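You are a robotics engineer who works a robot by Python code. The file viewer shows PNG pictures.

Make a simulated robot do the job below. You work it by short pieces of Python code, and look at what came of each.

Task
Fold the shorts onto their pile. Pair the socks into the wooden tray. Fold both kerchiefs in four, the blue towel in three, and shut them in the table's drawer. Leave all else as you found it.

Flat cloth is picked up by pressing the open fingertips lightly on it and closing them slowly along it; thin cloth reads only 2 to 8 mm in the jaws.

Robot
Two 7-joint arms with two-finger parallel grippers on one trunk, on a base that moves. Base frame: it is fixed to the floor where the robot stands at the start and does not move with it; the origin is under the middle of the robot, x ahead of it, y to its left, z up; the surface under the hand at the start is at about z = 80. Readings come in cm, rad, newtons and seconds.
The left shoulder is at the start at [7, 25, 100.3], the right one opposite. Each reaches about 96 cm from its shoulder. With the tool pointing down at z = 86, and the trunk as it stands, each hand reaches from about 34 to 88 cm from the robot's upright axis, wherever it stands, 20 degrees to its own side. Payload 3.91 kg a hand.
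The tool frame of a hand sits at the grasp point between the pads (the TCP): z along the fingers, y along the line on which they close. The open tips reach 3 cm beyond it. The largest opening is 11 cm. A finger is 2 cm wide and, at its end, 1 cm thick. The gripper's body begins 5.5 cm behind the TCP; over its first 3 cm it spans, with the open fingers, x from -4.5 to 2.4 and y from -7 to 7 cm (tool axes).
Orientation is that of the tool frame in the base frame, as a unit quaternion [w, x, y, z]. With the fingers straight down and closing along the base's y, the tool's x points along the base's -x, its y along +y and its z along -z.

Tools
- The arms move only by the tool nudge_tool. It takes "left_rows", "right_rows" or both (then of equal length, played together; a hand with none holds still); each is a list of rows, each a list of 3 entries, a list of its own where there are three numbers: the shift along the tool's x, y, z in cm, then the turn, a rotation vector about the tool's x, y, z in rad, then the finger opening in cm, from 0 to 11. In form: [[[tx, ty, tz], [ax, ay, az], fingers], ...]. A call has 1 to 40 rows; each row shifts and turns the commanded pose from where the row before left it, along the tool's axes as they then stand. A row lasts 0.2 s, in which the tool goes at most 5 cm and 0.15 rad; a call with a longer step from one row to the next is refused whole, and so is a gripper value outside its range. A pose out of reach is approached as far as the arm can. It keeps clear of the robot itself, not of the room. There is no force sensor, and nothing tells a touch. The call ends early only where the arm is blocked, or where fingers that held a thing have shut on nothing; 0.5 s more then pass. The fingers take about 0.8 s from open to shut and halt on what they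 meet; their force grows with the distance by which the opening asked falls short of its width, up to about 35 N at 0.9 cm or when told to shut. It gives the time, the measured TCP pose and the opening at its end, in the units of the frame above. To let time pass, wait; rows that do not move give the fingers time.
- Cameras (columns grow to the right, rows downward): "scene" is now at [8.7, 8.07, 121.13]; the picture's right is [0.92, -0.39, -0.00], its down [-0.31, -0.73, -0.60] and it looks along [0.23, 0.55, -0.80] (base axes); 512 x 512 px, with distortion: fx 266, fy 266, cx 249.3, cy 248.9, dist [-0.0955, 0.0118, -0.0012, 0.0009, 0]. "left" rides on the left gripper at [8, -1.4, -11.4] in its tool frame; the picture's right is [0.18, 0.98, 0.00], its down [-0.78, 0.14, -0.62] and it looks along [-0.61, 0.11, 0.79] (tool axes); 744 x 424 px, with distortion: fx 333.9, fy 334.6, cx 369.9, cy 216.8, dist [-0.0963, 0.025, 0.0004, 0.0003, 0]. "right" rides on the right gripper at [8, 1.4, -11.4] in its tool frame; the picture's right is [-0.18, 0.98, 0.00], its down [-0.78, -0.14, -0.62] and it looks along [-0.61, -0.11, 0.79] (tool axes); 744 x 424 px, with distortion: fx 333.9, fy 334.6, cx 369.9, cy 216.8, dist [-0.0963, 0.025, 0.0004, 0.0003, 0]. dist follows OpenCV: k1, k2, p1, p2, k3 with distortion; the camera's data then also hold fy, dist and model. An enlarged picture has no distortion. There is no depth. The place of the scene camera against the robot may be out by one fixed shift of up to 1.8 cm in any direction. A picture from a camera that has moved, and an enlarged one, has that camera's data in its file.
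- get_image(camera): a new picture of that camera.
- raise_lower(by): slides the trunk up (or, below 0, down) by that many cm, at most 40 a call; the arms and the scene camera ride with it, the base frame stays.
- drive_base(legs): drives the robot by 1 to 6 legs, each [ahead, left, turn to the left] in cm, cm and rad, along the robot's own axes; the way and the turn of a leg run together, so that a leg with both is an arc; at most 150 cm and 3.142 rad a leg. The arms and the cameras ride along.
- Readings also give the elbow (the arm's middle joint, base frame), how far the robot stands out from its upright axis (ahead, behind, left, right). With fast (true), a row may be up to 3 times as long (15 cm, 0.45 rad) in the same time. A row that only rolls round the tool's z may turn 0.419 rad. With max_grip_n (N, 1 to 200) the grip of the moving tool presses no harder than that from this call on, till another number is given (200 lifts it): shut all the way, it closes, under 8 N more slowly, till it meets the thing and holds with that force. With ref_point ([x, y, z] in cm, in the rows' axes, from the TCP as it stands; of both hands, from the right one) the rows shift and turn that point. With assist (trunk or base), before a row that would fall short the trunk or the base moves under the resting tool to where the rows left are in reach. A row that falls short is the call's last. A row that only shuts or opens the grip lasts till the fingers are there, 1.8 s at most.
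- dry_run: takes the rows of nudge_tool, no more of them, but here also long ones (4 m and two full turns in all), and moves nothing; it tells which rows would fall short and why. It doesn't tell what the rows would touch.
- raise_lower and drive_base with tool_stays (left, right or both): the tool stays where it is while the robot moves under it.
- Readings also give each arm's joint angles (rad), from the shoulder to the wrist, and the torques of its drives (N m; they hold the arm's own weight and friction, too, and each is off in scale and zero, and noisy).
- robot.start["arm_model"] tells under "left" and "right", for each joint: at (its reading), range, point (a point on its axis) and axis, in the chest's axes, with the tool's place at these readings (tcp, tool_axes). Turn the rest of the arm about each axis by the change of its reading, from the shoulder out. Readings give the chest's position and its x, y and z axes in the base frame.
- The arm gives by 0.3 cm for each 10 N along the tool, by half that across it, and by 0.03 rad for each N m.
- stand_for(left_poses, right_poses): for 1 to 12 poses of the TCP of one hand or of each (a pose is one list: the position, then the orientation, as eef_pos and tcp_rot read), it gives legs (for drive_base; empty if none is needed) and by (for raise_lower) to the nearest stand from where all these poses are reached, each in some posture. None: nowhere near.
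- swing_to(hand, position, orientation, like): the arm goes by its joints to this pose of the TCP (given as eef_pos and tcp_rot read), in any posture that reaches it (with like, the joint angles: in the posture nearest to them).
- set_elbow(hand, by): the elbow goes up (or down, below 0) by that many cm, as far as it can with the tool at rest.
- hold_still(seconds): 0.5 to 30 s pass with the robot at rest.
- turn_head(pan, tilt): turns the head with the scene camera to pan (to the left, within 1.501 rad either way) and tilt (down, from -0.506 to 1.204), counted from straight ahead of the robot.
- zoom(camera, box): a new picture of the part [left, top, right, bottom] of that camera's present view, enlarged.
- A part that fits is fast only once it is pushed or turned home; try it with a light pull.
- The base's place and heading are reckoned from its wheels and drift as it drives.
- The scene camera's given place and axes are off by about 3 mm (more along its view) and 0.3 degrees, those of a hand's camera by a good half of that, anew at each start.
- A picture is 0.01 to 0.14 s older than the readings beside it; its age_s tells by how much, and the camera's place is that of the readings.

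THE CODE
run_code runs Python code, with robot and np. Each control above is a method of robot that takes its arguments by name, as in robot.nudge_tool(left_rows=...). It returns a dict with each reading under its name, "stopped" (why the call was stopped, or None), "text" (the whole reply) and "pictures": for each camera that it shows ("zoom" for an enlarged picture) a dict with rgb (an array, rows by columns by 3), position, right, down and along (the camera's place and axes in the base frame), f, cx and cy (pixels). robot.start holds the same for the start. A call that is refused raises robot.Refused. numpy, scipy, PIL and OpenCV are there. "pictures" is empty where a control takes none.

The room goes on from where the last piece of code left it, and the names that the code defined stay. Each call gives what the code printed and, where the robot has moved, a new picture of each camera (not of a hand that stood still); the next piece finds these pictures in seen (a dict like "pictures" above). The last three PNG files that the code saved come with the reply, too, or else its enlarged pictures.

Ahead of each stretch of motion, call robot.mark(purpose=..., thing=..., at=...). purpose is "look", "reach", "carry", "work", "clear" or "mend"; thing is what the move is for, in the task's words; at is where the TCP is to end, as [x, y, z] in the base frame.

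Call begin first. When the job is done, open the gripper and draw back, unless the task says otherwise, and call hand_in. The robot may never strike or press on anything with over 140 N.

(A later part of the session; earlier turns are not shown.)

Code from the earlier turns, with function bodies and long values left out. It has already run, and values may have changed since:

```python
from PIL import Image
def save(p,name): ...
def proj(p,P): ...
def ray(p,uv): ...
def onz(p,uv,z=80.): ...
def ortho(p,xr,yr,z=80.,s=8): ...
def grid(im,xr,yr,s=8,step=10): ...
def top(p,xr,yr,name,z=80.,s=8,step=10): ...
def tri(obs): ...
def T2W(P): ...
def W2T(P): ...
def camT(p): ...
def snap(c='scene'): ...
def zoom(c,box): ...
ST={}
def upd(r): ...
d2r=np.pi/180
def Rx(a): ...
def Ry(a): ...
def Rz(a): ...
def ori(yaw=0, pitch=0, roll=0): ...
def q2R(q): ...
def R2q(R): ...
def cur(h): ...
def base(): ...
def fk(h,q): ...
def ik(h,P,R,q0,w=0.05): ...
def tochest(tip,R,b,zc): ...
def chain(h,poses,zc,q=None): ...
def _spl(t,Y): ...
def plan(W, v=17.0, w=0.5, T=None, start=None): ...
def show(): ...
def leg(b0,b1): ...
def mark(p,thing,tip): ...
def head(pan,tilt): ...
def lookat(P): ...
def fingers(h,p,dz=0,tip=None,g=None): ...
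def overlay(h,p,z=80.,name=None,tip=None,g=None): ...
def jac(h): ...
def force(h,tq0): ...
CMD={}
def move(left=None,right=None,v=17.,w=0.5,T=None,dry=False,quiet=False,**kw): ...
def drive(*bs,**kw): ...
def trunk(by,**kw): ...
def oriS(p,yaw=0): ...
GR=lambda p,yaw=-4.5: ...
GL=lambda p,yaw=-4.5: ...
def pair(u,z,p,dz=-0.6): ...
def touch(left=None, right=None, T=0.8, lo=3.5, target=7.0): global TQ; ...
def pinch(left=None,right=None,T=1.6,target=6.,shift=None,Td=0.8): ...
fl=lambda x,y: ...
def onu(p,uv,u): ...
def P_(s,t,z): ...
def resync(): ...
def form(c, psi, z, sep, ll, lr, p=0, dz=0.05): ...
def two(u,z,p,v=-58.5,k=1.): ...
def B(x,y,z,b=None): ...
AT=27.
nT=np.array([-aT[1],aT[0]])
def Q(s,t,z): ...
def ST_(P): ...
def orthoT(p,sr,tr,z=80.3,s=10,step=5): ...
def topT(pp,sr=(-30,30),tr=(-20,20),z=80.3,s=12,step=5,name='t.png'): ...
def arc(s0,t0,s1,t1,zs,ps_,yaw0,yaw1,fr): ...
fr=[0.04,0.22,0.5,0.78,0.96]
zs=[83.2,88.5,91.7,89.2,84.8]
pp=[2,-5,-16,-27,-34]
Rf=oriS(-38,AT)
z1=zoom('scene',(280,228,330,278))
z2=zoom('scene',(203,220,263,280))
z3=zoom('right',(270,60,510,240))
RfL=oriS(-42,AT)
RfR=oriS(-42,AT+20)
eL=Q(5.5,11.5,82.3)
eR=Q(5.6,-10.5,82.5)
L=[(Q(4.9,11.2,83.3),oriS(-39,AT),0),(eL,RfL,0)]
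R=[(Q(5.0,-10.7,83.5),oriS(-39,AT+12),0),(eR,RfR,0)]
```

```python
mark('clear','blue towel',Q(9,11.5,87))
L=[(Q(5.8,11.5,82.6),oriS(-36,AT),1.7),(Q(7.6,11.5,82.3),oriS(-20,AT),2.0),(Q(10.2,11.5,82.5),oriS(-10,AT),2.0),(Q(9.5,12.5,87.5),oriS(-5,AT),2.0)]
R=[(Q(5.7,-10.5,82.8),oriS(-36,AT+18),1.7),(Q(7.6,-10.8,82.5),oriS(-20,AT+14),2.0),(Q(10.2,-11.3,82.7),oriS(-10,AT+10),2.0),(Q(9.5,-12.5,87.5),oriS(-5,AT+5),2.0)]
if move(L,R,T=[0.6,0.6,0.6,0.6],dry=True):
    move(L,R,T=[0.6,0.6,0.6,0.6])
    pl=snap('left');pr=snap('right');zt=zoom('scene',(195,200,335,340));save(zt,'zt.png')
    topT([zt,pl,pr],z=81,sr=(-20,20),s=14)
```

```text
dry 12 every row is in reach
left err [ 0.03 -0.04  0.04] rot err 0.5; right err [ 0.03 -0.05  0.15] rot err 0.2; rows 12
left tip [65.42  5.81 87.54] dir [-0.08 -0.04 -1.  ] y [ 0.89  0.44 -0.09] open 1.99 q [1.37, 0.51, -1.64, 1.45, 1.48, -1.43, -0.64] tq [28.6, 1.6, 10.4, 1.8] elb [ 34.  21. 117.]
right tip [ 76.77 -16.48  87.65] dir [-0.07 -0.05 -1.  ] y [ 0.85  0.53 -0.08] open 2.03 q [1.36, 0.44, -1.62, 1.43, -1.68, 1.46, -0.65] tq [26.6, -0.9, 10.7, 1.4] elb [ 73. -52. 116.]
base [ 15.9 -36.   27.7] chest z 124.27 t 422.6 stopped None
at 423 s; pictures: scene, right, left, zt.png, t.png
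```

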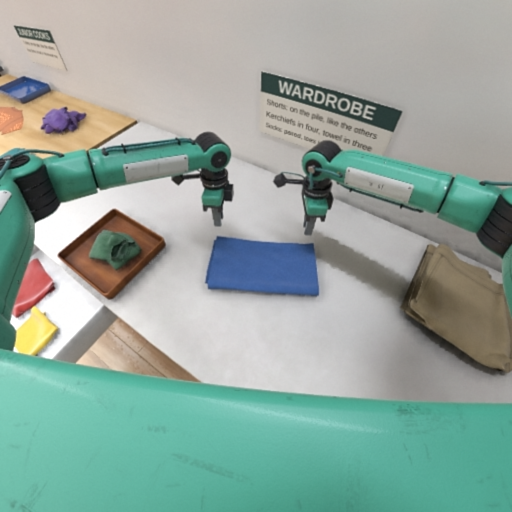

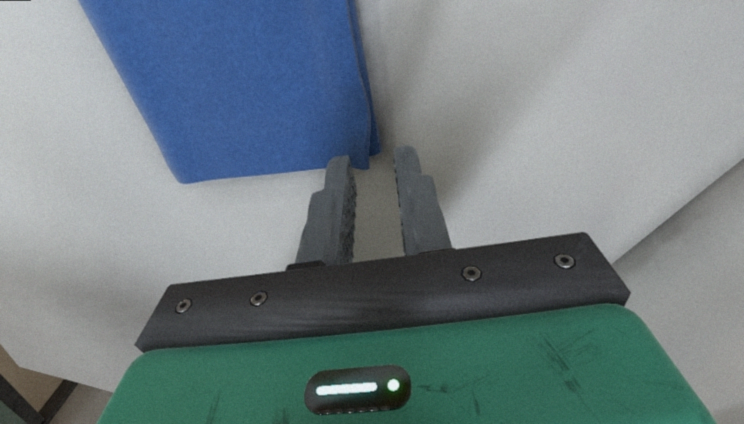

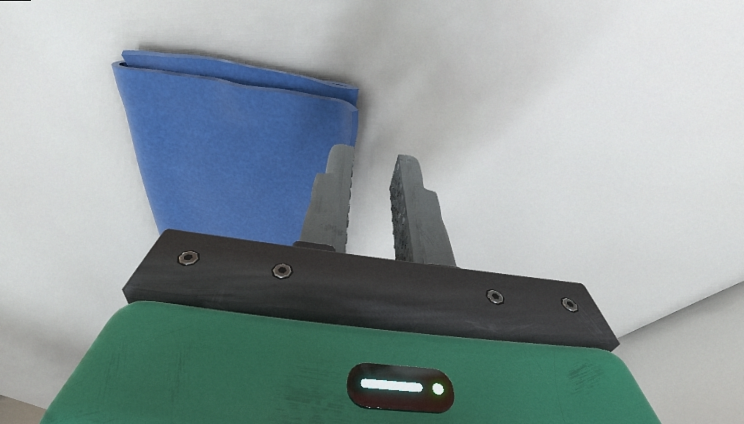

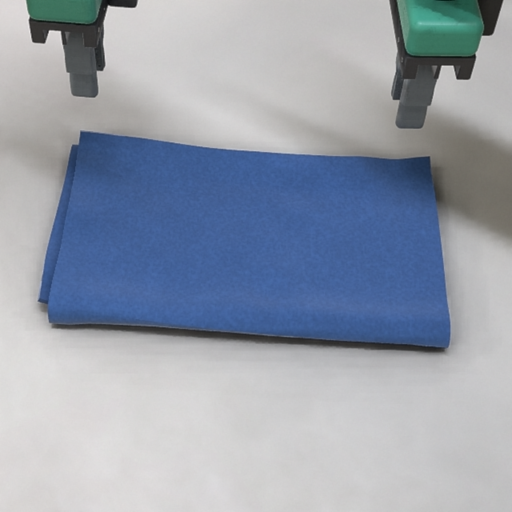

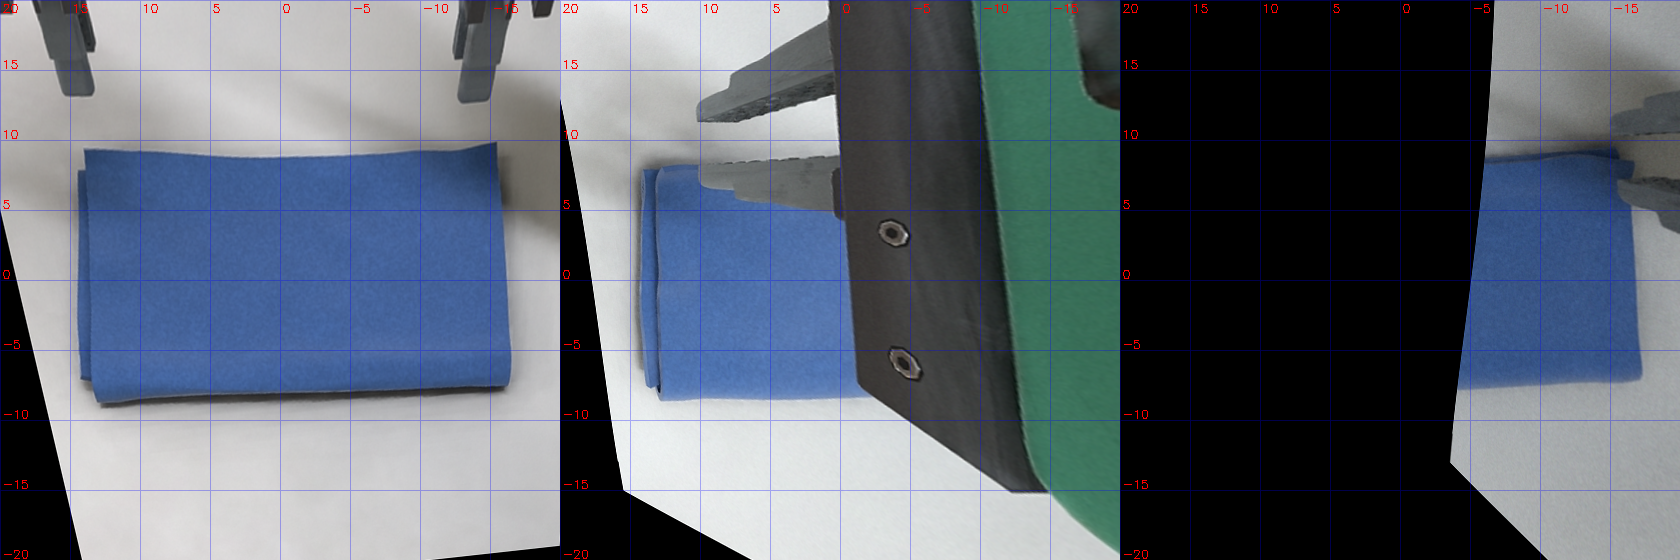

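```python
for b in [(-41,38,0)]:
    chain('left',[((13,50,94),ori(0,5,-10),b),((18.5,50,74),ori(0,12,-8),b),((25.5,50,68.5),ori(0,14,-8),b)],124.3,q=[1.13,0.31,-1.68,2.14,1.03,-1.7,1.84])
    chain('right',[((13,27,94),ori(0,5,10),b),((18.5,27,74),ori(0,12,0),b),((25.5,27,67.6),ori(0,14,-8),b)],124.3,q=[1.23,0.5,-1.63,1.74,-1.68,1.38,1.3])
def endpose(h,tin,zin,g,D,s=-1.3,yaw=AT):
    sg=1 if h=='left' else -1
    ph=np.arcsin(D/(g+1))
    return (Q(s,tin+sg*g/2*np.cos(ph),zin-g/2*np.sin(ph)),ori(yaw,0,-sg*ph/d2r),g)
hL=endpose('left',9.0,84.2,5.8,0.9); hR=endpose('right',-11.3,84.4,5.8,0.9)
print(hL,hR)
L=[(Q(3,12.5,87),ori(AT-40,0,-3),4.2),hL]; R=[(Q(3,-14,87),ori(AT-40,0,3),4.2),hR]
print(move(L,R,T=[1.4,1.2],dry=True))
```

```text
left [ 53.  12. -27.] err 0.00 [ 1.23  0.7  -1.39  1.94  1.3  -1.43  1.22] elb [ 37.  49. -10.] wr [52. 15. -9.]
left [ 58.  12. -47.] err 0.00 [ 1.    0.57 -1.55  1.59  0.95 -1.09  1.14] elb [ 36.  45. -18.] wr [ 54.  14. -29.]
left [ 65.  12. -53.] err 0.00 [ 0.98  0.43 -1.54  1.24  0.99 -0.94  0.96] elb [ 38.  40. -21.] wr [ 61.  14. -35.]
right [ 53. -12. -27.] err 11.09 [ 1.97  0.55 -2.55  1.83 -0.24  0.35  2.98] elb [ 39. -45.  12.] wr [ 55. -24. -14.]
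right [ 58. -12. -47.] err 10.72 [ 1.55  0.38 -2.55  1.48 -0.33  0.09  2.98] elb [ 44. -39.  -2.] wr [ 56. -22. -33.]
right [ 65. -11. -54.] err 11.25 [ 1.38  0.21 -2.55  1.03 -0.41  0.3   2.98] elb [ 45. -32.  -9.] wr [ 64. -20. -38.]
(array([56.05078692,  0.39005836, 83.81617647]), array([[-0.89100652, -0.44999659,  0.06008698],
       [-0.4539905 ,  0.88316803, -0.11792733],
       [ 0.        , -0.13235294, -0.99120265]]), 5.8) (array([ 67.87677427, -22.81974866,  84.01617647]), array([[-0.89100652, -0.44999659, -0.06008698],
       [-0.4539905 ,  0.88316803,  0.11792733],
       [ 0.        ,  0.13235294, -0.99120265]]), 5.8)
dry 15 every row is in reach
True
at 423 s; pictures: scene
```

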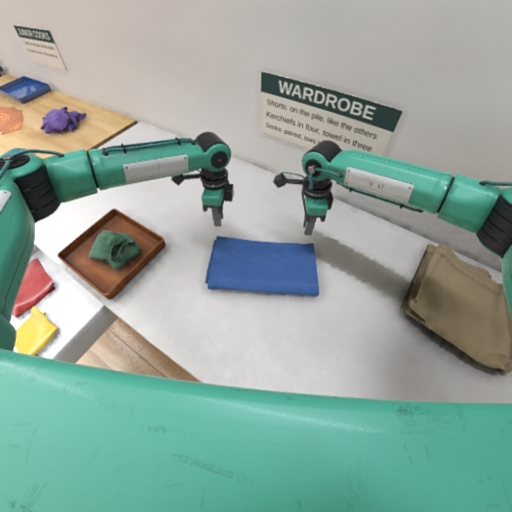

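```python
mark('reach','blue towel',hL[0]-[0,0,3.3])
move(L,R,T=[1.4,1.2])
pl=snap('left');pr=snap('right')
topT([pl,pr],z=80.9,sr=(-12,12),tr=(-20,20),s=20,step=2)
b=(-41,38,0)
chain('right',[((13,27,94),ori(0,5,10),b),((18.5,27,74),ori(0,12,0),b),((25.5,27,67.6),ori(0,14,-8),b)],124.3)
```

```text
left err [-0.05  0.01  0.06] rot err 0.3; right err [ 0.03 -0.02  0.16] rot err 0.2; rows 15
left tip [56.    0.4  83.88] dir [ 0.06 -0.12 -0.99] y [-0.45  0.89 -0.13] open 5.71 q [1.2, 0.71, -1.59, 1.86, 1.27, -1.28, 1.16] tq [23.4, 2.9, 10.0, 3.1] elb [ 25.  25. 113.]
right tip [ 67.91 -22.84  84.18] dir [-0.06  0.12 -0.99] y [-0.45  0.88  0.13] open 5.74 q [1.33, 0.67, -1.76, 1.86, -1.82, 1.19, -1.89] tq [21.2, 0.7, 11.4, 1.5] elb [ 73. -61. 116.]
base [ 15.9 -36.   27.6] chest z 124.28 t 426.0 stopped None
right [ 53. -12. -27.] err 0.00 [ 1.46  0.71 -1.67  1.94 -1.74  1.25 -1.87] elb [ 38. -50.  -4.] wr [ 52. -15.  -9.]
right [ 58. -12. -47.] err 0.00 [ 1.22  0.48 -1.85  1.57 -2.13  1.08 -1.84] elb [ 41. -42. -13.] wr [ 54. -12. -29.]
right [ 65. -11. -54.] err 0.00 [ 1.15  0.28 -1.89  1.15 -2.13  1.04 -1.99] elb [ 42. -34. -16.] wr [ 61.  -9. -36.]
at 426 s; pictures: scene, right, left, t.png
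```

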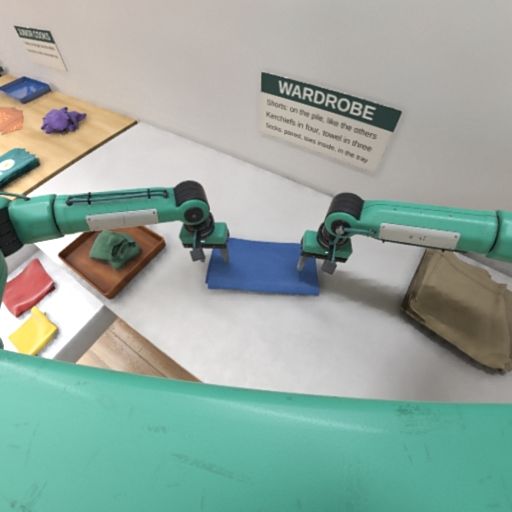

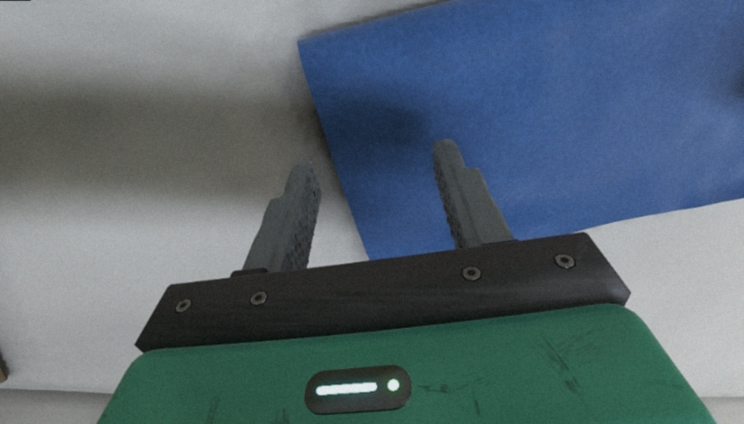

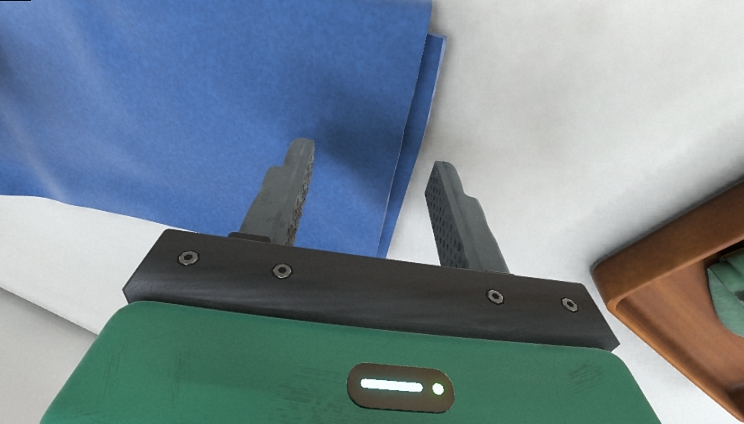

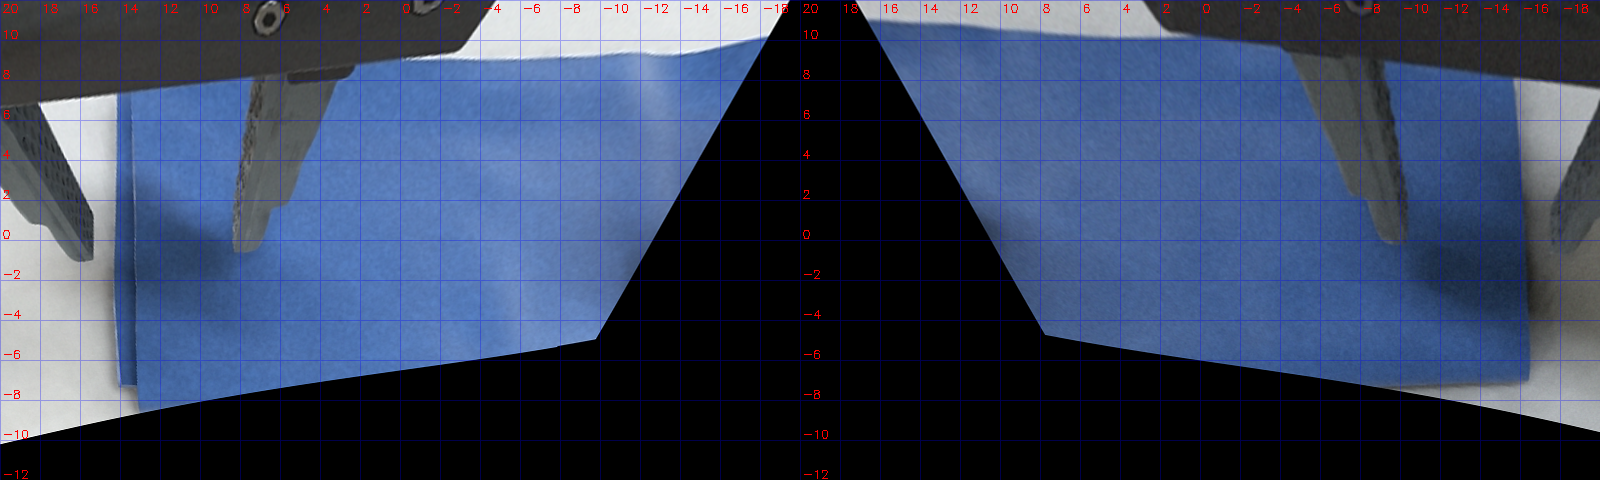

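```python
wL=endpose('left',9.1,80.75,5.8,0.9,s=-1.6); wR=endpose('right',-11.3,80.97,5.8,0.9,s=-0.6)
mark('reach','blue towel',wL[0])
F,E=touch(wL,wR,T=0.9)
z1=zoom('left',(260,80,500,230));save(z1,'z1.png')
z2=zoom('right',(250,90,490,240));save(z2,'z2.png')
```

```text
touch F {'left': 4.0, 'right': 2.0} z {'left': np.float64(80.57), 'right': np.float64(80.78)} give {'left': np.float64(0.2), 'right': np.float64(0.19)}
at 427 s; pictures: scene, right, left, z1.png, z2.png
```

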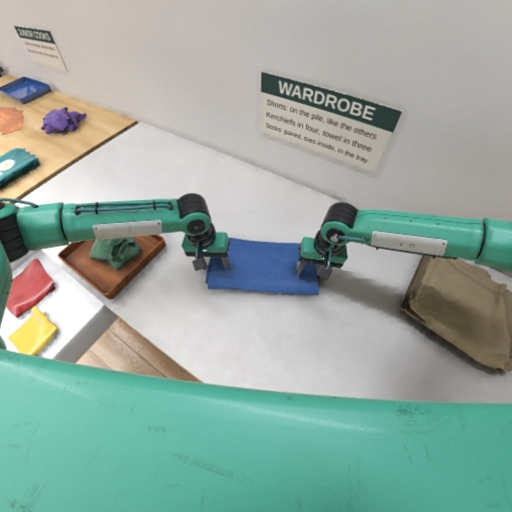

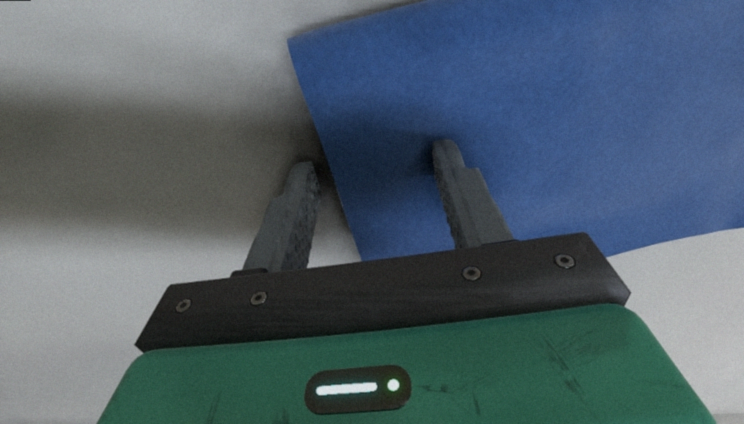

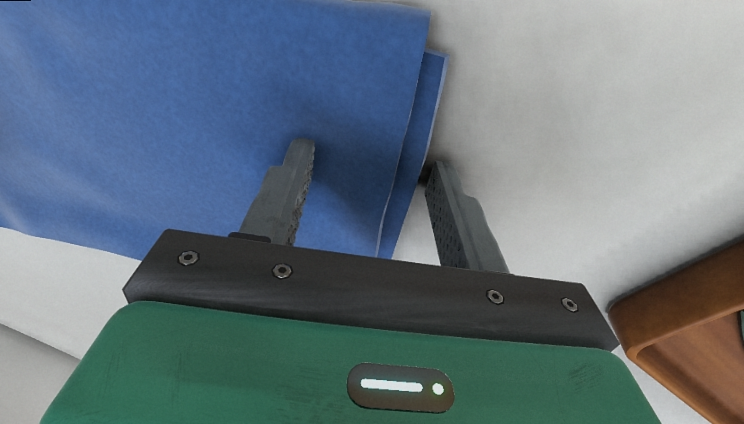

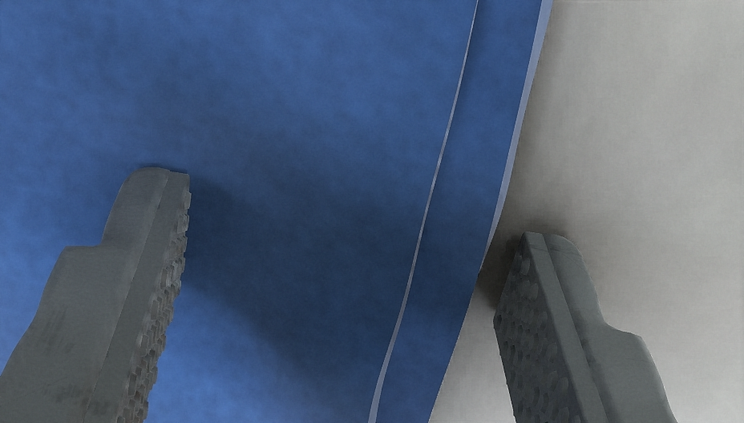

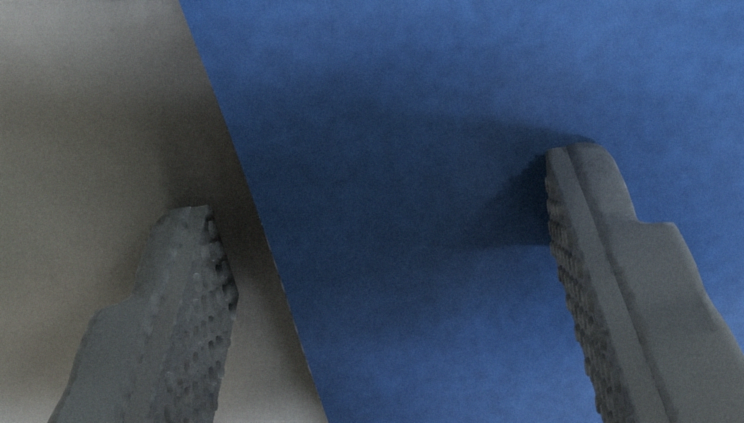

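```python
def endpose2(h,tin,zin,g,D,s,cap=19):
    sg=1 if h=='left' else -1
    ph=min(np.arcsin(D/(g+0.7)),cap*d2r)
    return (Q(s,tin+sg*g/2*np.cos(ph),zin-g/2*np.sin(ph)),ori(AT,0,-sg*ph/d2r),g)
gs=[5.8,4.8,3.8,2.8,1.9]
L=[endpose2('left',9.1,80.66,g,0.92,-1.6) for g in gs]; R=[endpose2('right',-11.3,80.85,g,0.92,-0.6) for g in gs]
L+=[(None,None,0),(None,None,0)];R+=[(None,None,0),(None,None,0)]
mark('work','blue towel',L[4][0])
move(L,R,T=[0.2,0.5,0.4,0.5,0.5,0.5,0.3])
print([round(force(h,TQ[h]),1) for h in TQ])
z1=zoom('left',(260,60,500,230));save(z1,'z1.png')
z2=zoom('right',(250,60,490,230));save(z2,'z2.png')
zt=zoom('scene',(185,190,345,350));save(zt,'zt.png')
```

```text
left err [-0.01 -0.04  0.38] rot err 0.5; right err [ 0.01 -0.05  0.27] rot err 0.5; rows 15
left tip [56.62 -1.46 80.73] dir [ 0.15 -0.3  -0.94] y [-0.42  0.84 -0.33] open 0.84 q [1.09, 0.75, -1.55, 1.82, 1.31, -1.06, 1.04] tq [18.7, 5.6, 7.0, 3.0] elb [ 23.  25. 110.]
right tip [ 67.61 -20.79  80.81] dir [-0.15  0.3  -0.94] y [-0.42  0.84  0.33] open 0.98 q [1.22, 0.7, -1.71, 1.79, -1.78, 0.97, -2.02] tq [17.4, 1.8, 8.6, 1.9] elb [ 71. -63. 113.]
base [ 15.9 -36.   27.6] chest z 124.33 t 431.2 stopped None
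[8.8, 7.1]
at 431 s; pictures: scene, right, left, z1.png, z2.png, zt.png
```

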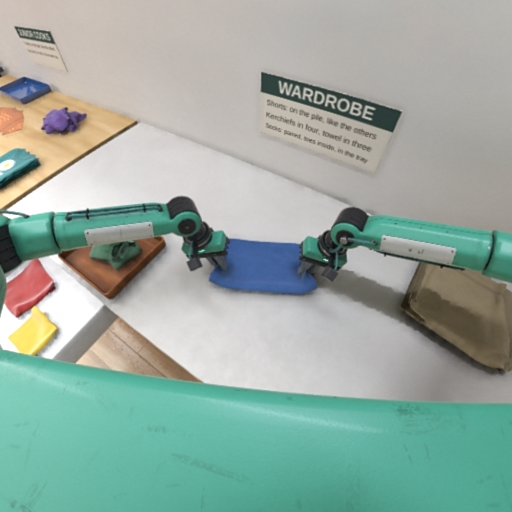

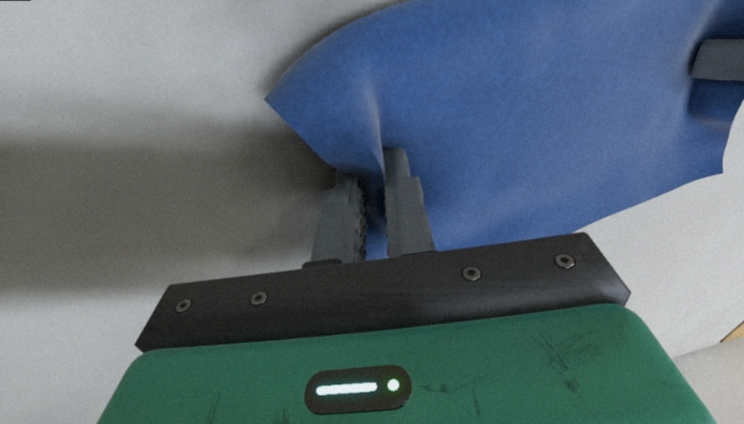

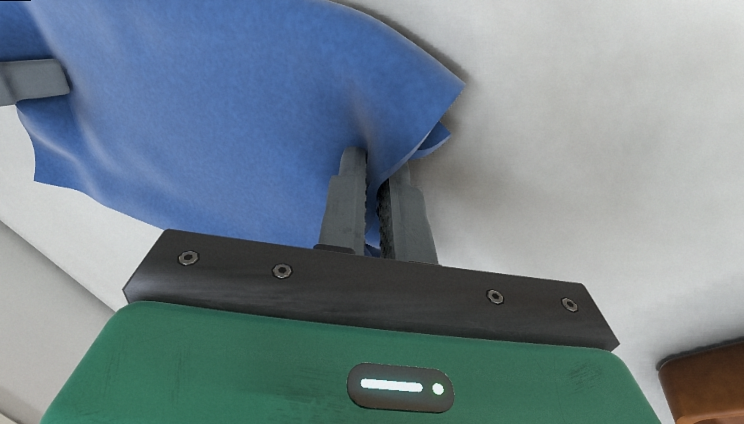

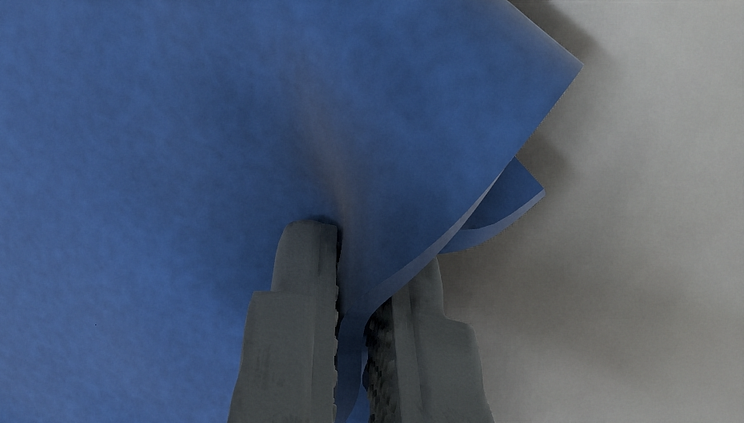

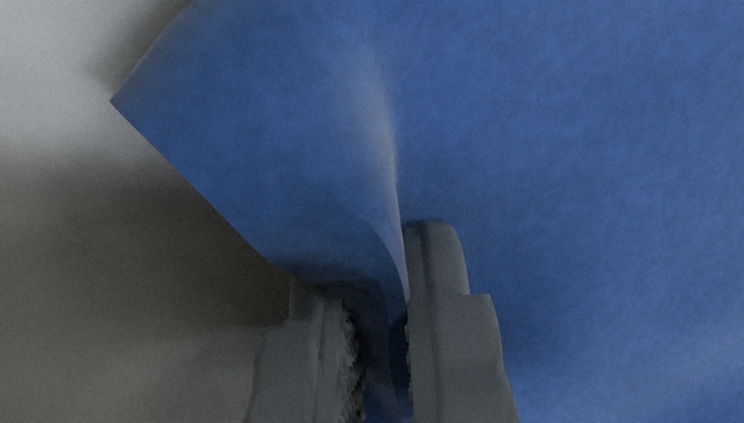

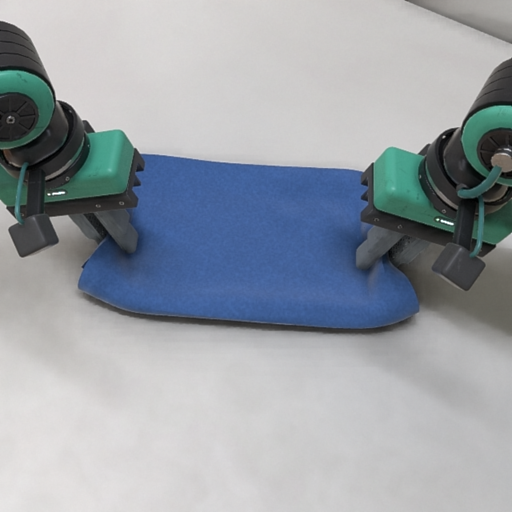

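```python
pL,RL,_=CMD['left'];pR,RR,_=CMD['right']
mark('carry','blue towel',pL+[0,0,14])
dn=np.r_[0.15*nT,0]
L=[(pL+[0,0,3],RL,0),(pL+dn+[0,0,14.5],RL,0)];R=[(pR+[0,0,3],RR,0),(pR-dn+[0,0,14.4],RR,0)]
move(L,R,T=[0.7,1.1])
zt=zoom('scene',(165,170,365,370));save(zt,'zt.png')
```

```text
left err [-0.05 -0.06  0.16] rot err 0.3; right err [-0.06 -0.04  0.12] rot err 0.4; rows 9
left tip [56.51 -1.35 95.02] dir [ 0.15 -0.29 -0.94] y [-0.42  0.84 -0.33] open 0.77 q [1.29, 0.8, -1.45, 1.98, 1.49, -1.26, 1.13] tq [22.3, 3.9, 10.3, 2.0] elb [ 23.  27. 116.]
right tip [ 67.61 -20.91  95.06] dir [-0.15  0.29 -0.94] y [-0.42  0.84  0.33] open 0.94 q [1.42, 0.76, -1.61, 1.95, -1.6, 1.17, -1.96] tq [21.2, 1.1, 10.4, 0.5] elb [ 72. -64. 120.]
base [ 15.9 -36.   27.7] chest z 124.34 t 433.5 stopped None
at 434 s; pictures: scene, right, left, zt.png
```

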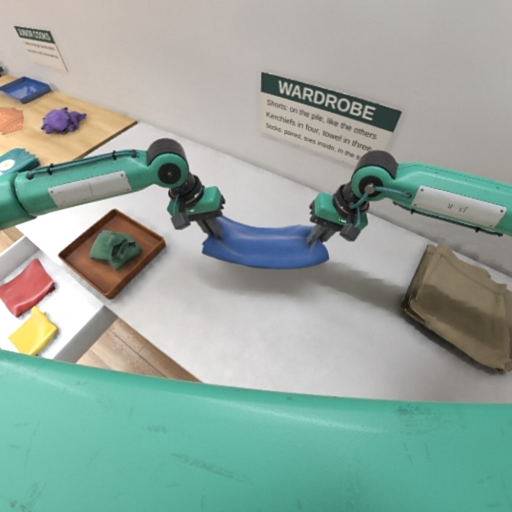

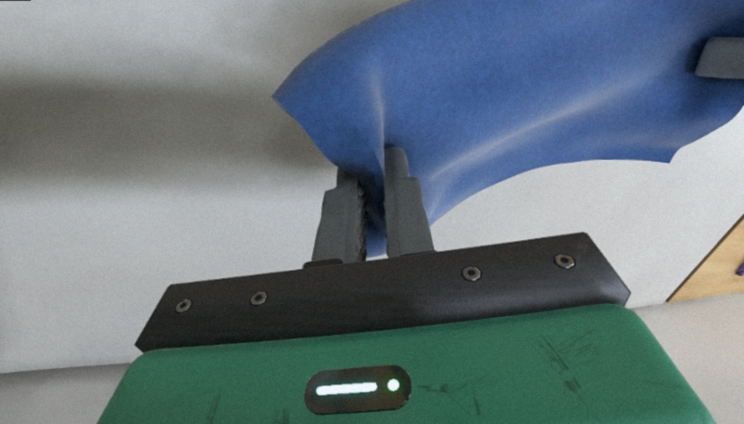

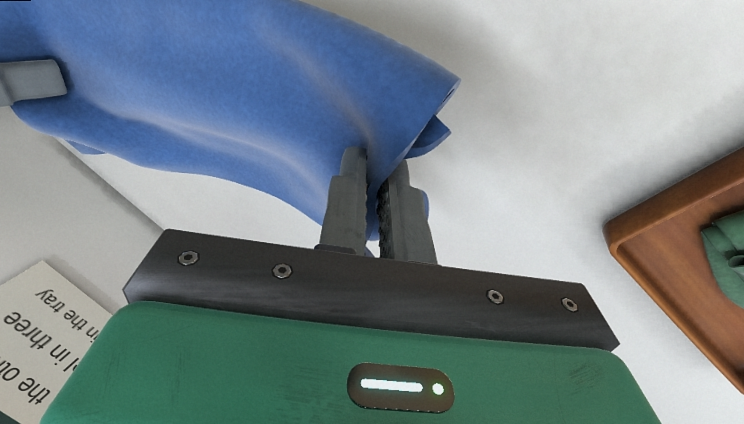

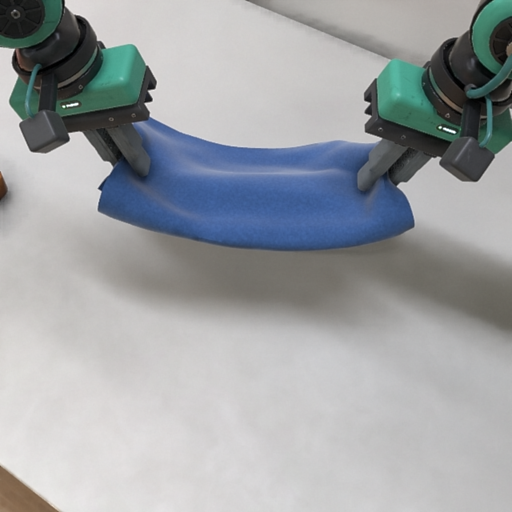

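```python
mark('carry','blue towel',(13,50,95))
drive((-24,-16,9),(-41.5,38,0))
pl=snap('left');pr=snap('right');ps=snap('scene')
zt=zoom('scene',(160,170,400,410));save(zt,'zt.png')
```

```text
left tip [11.63 48.73 94.92] dir [ 0.   -0.33 -0.94] y [ 0.    0.94 -0.33] open 0.7 q [1.29, 0.81, -1.45, 1.98, 1.49, -1.26, 1.13] tq [22.4, 3.8, 10.6, 2.2] elb [ -6.  89. 116.]
right tip [12.57 26.21 95.07] dir [ 0.01  0.32 -0.95] y [0.   0.95 0.32] open 0.91 q [1.42, 0.76, -1.61, 1.96, -1.61, 1.17, -1.96] tq [21.8, 0.5, 11.2, -0.5] elb [ -3. -15. 120.]
base [-40.4  36.3   0.1] chest z 124.34 t 439.5 stopped None
at 440 s; pictures: scene, right, left, zt.png
```

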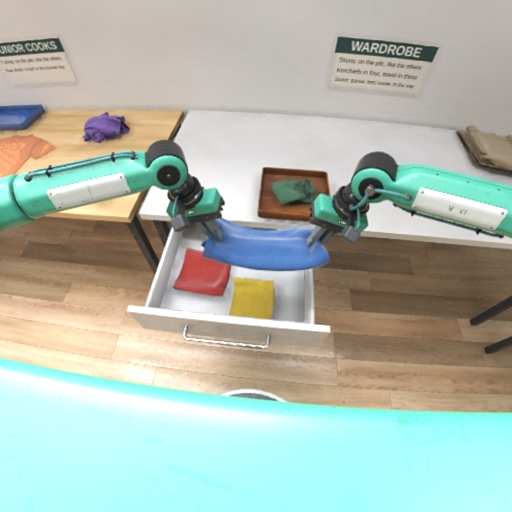

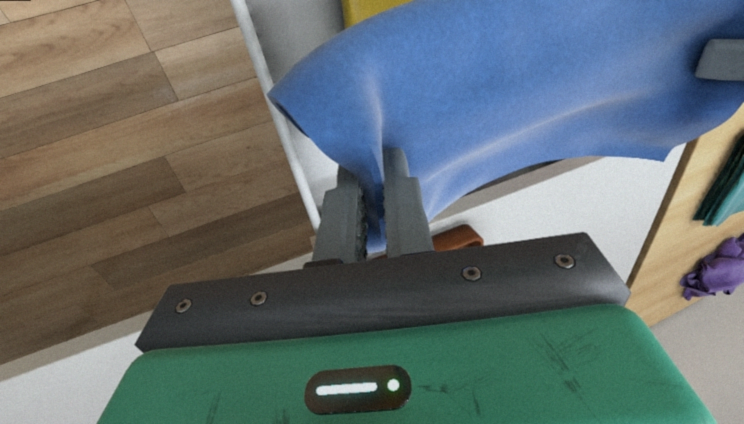

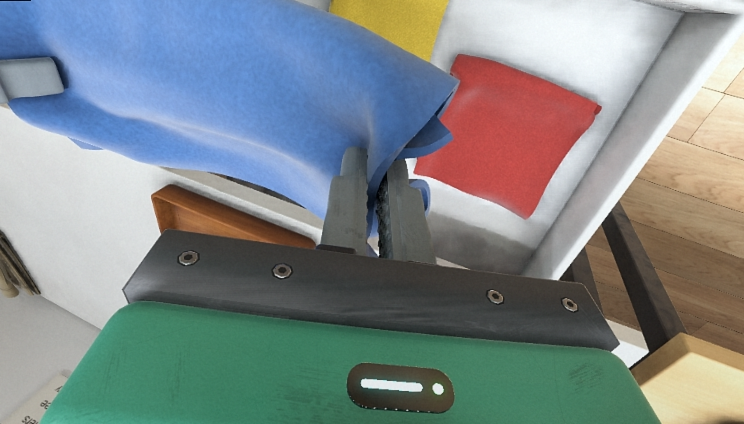

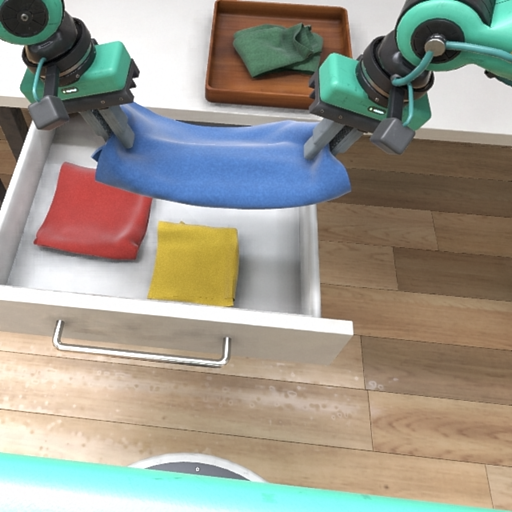

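```python
xr=(-12,40);yr=(15,75)
ims=[grid(ortho(p,xr,yr,z,8),xr,yr,8,5) for p,z in ((zt,74.7),(pr,74.7),(pl,74.7))]
ims2=[grid(ortho(p,xr,yr,z,8),xr,yr,8,5) for p,z in ((zt,66.8),(zt,80),(pl,67))]
Image.fromarray(np.vstack([np.hstack(ims),np.hstack(ims2)])).save('t.png')
print('right wall (right cam) inner/outer',onz(pr,(244,0),74.7),onz(pr,(232,0),74.7),onz(pr,(320,218),74.7),onz(pr,(313,228),74.7))
print('table edge',onz(pr,(0,372),80),onz(pr,(140,322),80),onz(pl,(30,138),80),onz(pl,(640,338),80))
print('towel corners',tri([(pl,(459,81)),(zt,(97,180))]),tri([(pr,(268,94)),(zt,(350,190))]))
```

```text
right wall (right cam) inner/outer [[ 4.94700701 23.07517372 74.7       ]] [[ 4.72463382 22.12169565 74.7       ]] [[29.09498259 23.24948101 74.7       ]] [[30.19821387 22.00065523 74.7       ]]
table edge [[ 30.23837984 -14.84935484  80.        ]] [[30.38893725  0.58286453 80.        ]] [[ 34.97899692 -13.94947802  80.        ]] [[29.38972312 78.58954319 80.        ]]
towel corners (array([ 7.12648466, 51.50945182, 92.89743843]), [array([ 1.6, -0.6]), array([ 0.6, -0.3])]) (array([ 8.19637405, 22.52084711, 93.98653748]), [array([-3.5, -1. ]), array([-1.1, -0.7])])
at 440 s; pictures: t.png
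```

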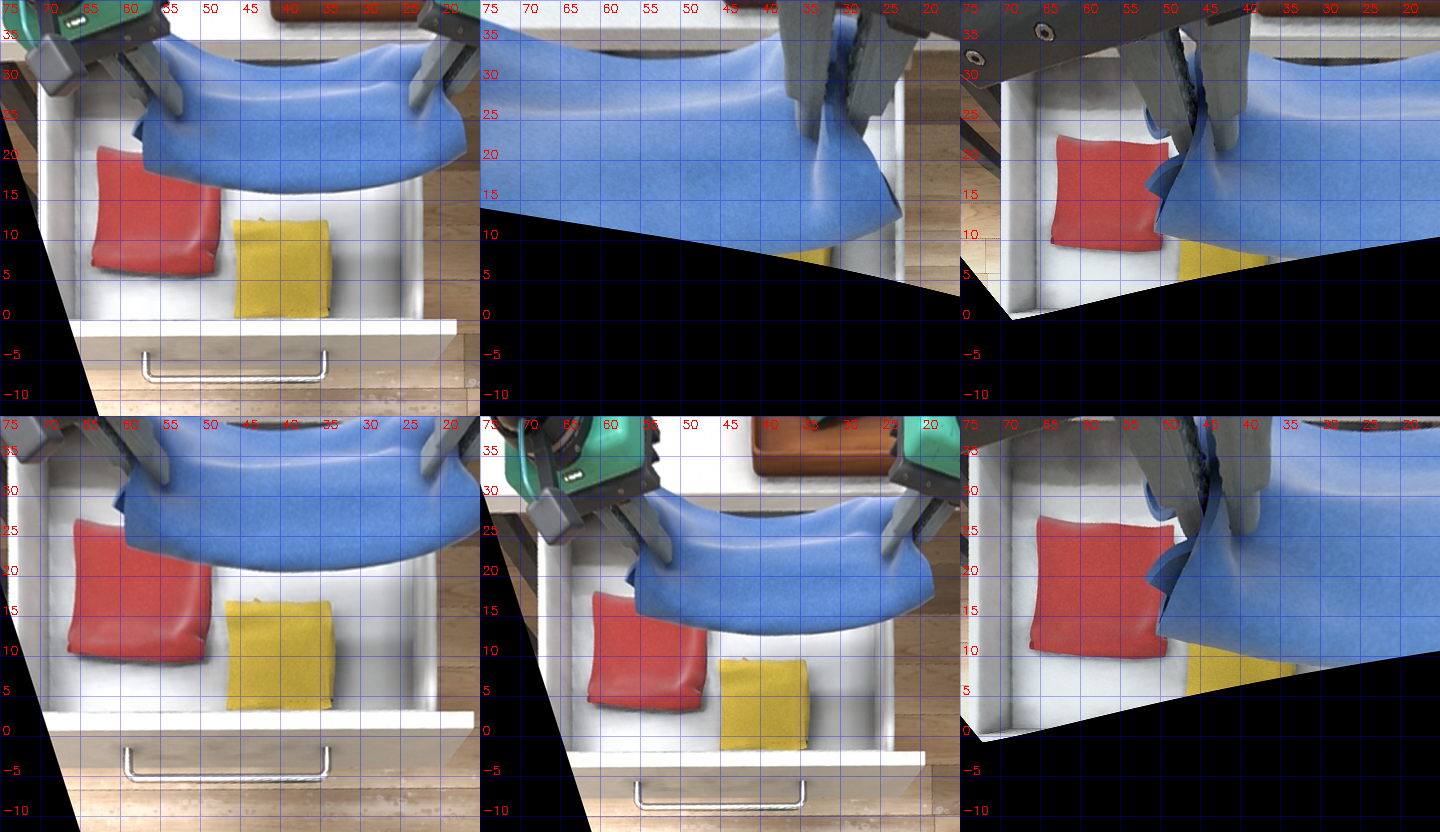

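```python
resync()
mark('carry','blue towel',(25,50.7,68.6))
L=[((17,50.4,86.5),ori(0,9,-17),0),((19.5,50.8,77),ori(0,16,-14),0)]
R=[((17.6,27.9,86.6),ori(0,9,9),0),((20,28.3,77.1),ori(0,16,-2),0)]
L2=[((24,50.8,74.8),ori(0,18,-13),0),((26.3,50.8,73.6),ori(0,18,-12),0),((25.7,50.8,70.8),ori(0,15,-12),0),((25,50.8,68.6),ori(0,12,-12),0)]
R2=[((24.4,28.3,74.8),ori(0,18,-5),0),((26.7,28.3,73.5),ori(0,18,-6),0),((26.1,28.3,70.4),ori(0,15,-7),0),((25.4,28.3,67.9),ori(0,11,-7),0)]
if move(L+L2,R+R2,T=[1.0,1.0,0.6,0.5,0.6,0.7],dry=True):
    move(L,R,T=[1.0,1.0])
    zt=zoom('scene',(160,170,360,370));save(zt,'zt.png')
```

```text
dry 22 every row is in reach
left err [ 0.01 -0.1  -0.09] rot err 0.4; right err [ 0.02  0.07 -0.06] rot err 0.4; rows 10
left tip [19.51 50.7  76.91] dir [ 0.27 -0.24 -0.93] y [ 0.    0.97 -0.25] open 0.7 q [1.06, 0.7, -1.58, 1.7, 0.97, -0.94, 1.15] tq [23.0, 5.3, 10.0, 4.0] elb [ -6.  86. 109.]
right tip [20.02 28.37 77.04] dir [ 0.27 -0.03 -0.96] y [-0.    1.   -0.03] open 0.88 q [1.26, 0.43, -1.85, 1.61, -2.19, 1.16, -1.74] tq [24.0, 1.3, 10.3, 2.4] elb [  2.  -3. 113.]
base [-40.5  36.2   0.1] chest z 124.39 t 442.0 stopped None
at 443 s; pictures: scene, right, left, zt.png
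```

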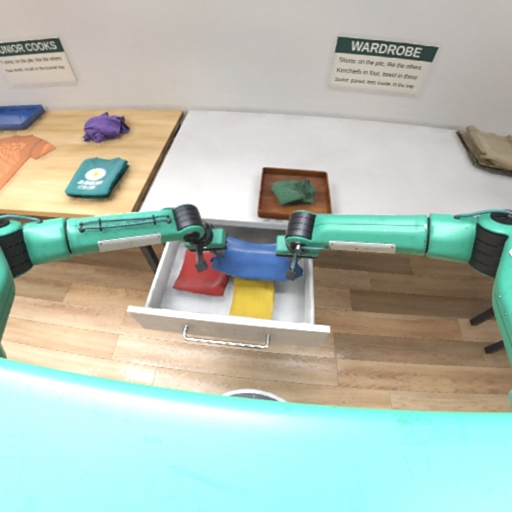

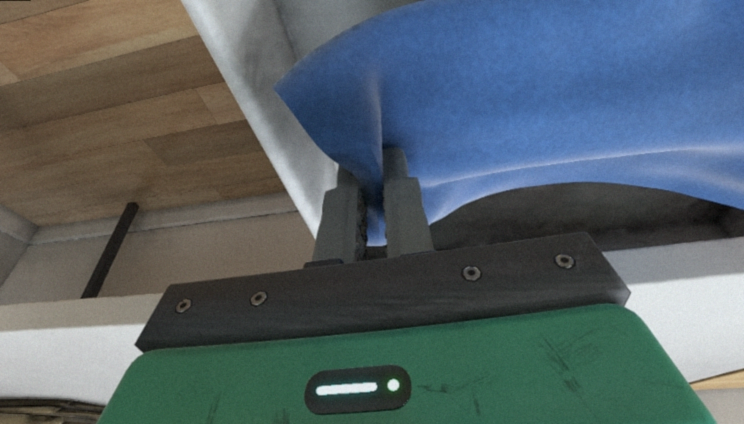

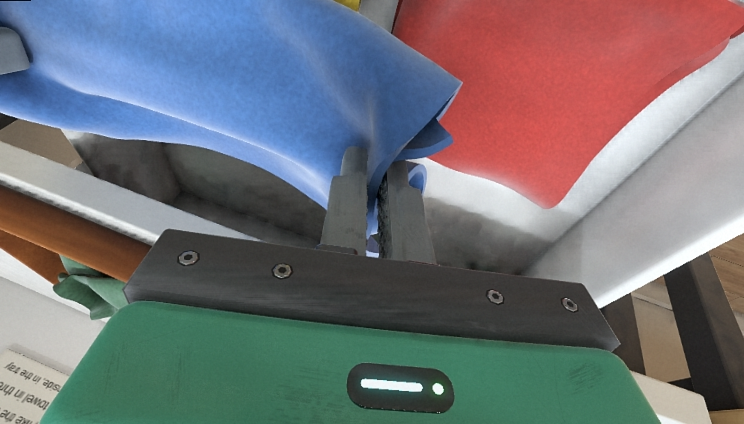

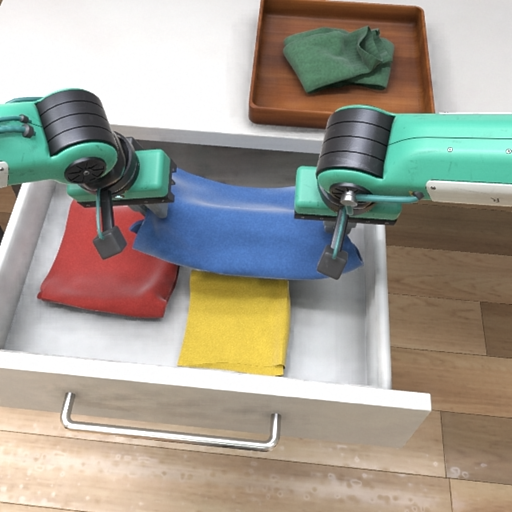

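```python
L2=[((21.8,50.8,74.6),ori(0,15,-13),0),((25.2,50.8,73.3),ori(0,13,-12),0),((25.4,50.8,70.8),ori(0,12,-12),0),((25.2,50.8,68.7),ori(0,11,-12),0)]
R2=[((22.2,28.3,74.6),ori(0,15,-4),0),((25.6,28.3,73.3),ori(0,13,-6),0),((25.8,28.3,70.5),ori(0,12,-7),0),((25.6,28.3,68.0),ori(0,11,-7),0)]
TQ={h:np.array(ST[h+'_joint torques']) for h in('left','right')}
if move(L2,R2,T=[0.6,0.6,0.7,0.8],dry=True):
    move(L2,R2,T=[0.6,0.6,0.7,0.8])
    print([round(force(h,TQ[h]),1) for h in TQ])
    zt=zoom('scene',(160,170,360,370));save(zt,'zt.png')
```

```text
dry 14 every row is in reach
left err [ 0.08 -0.07 -0.03] rot err 0.1; right err [-0.07  0.01 -0.04] rot err 0.4; rows 14
left tip [25.28 50.73 68.67] dir [ 0.19 -0.2  -0.96] y [ 0.    0.98 -0.21] open 0.66 q [1.02, 0.51, -1.59, 1.28, 1.15, -0.88, 0.88] tq [25.8, 4.0, 8.7, 3.3] elb [ -3.  79. 105.]
right tip [25.53 28.31 67.96] dir [ 0.19 -0.12 -0.97] y [ 0.01  0.99 -0.12] open 0.88 q [1.16, 0.23, -1.87, 1.13, -2.06, 1.08, -1.99] tq [26.1, 1.0, 7.8, 0.7] elb [  3.   4. 108.]
base [-40.5  36.2   0.1] chest z 124.37 t 445.6 stopped None
[-2.2, -1.0]
at 446 s; pictures: scene, right, left, zt.png
```

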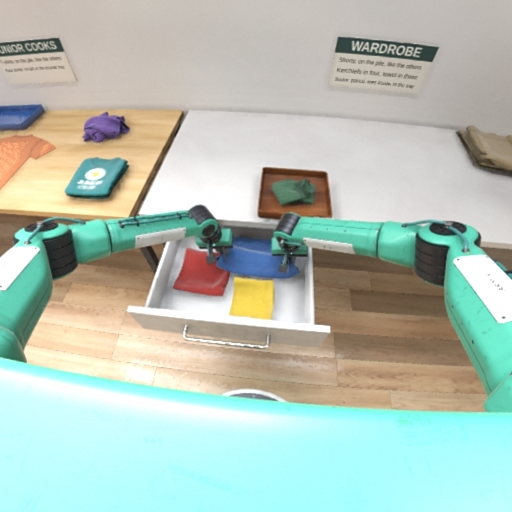

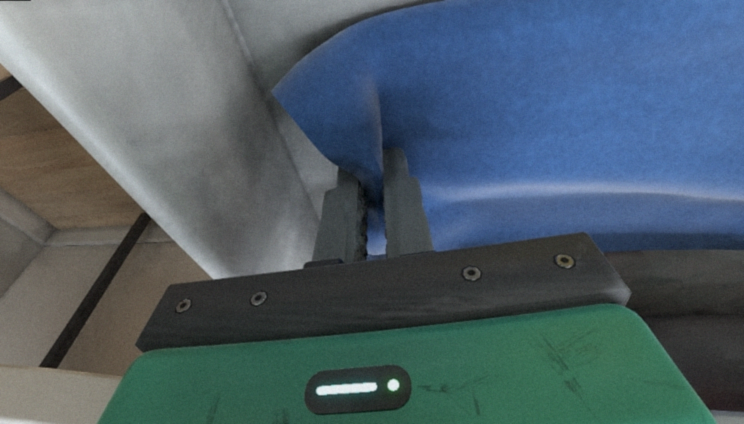

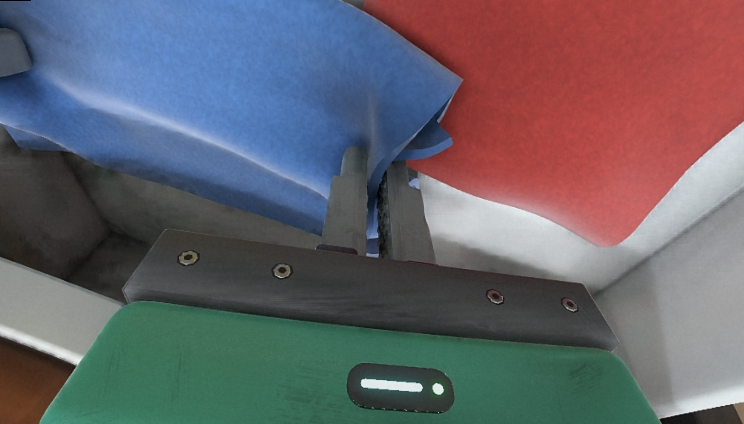

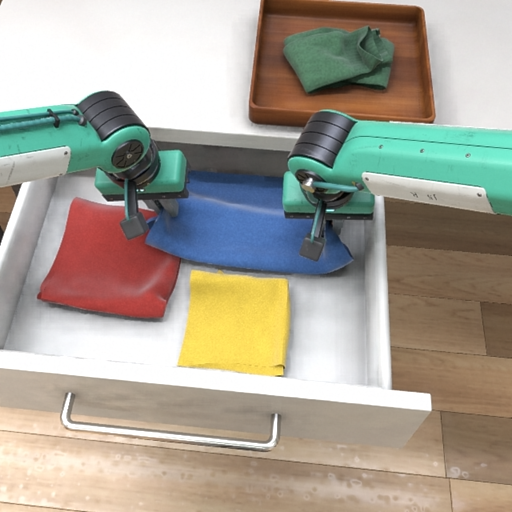

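```python
pl=snap('left');pr=snap('right')
xr=(5,45);yr=(18,62)
Image.fromarray(np.hstack([grid(ortho(p,xr,yr,67.3,12),xr,yr,12,5) for p in (zt,pl,pr)])).save('t.png')
z1=zoom('left',(0,60,340,254));save(z1,'z1.png')
z2=zoom('right',(404,120,744,314));save(z2,'z2.png')
```

```text
at 446 s; pictures: t.png, z1.png, z2.png
```

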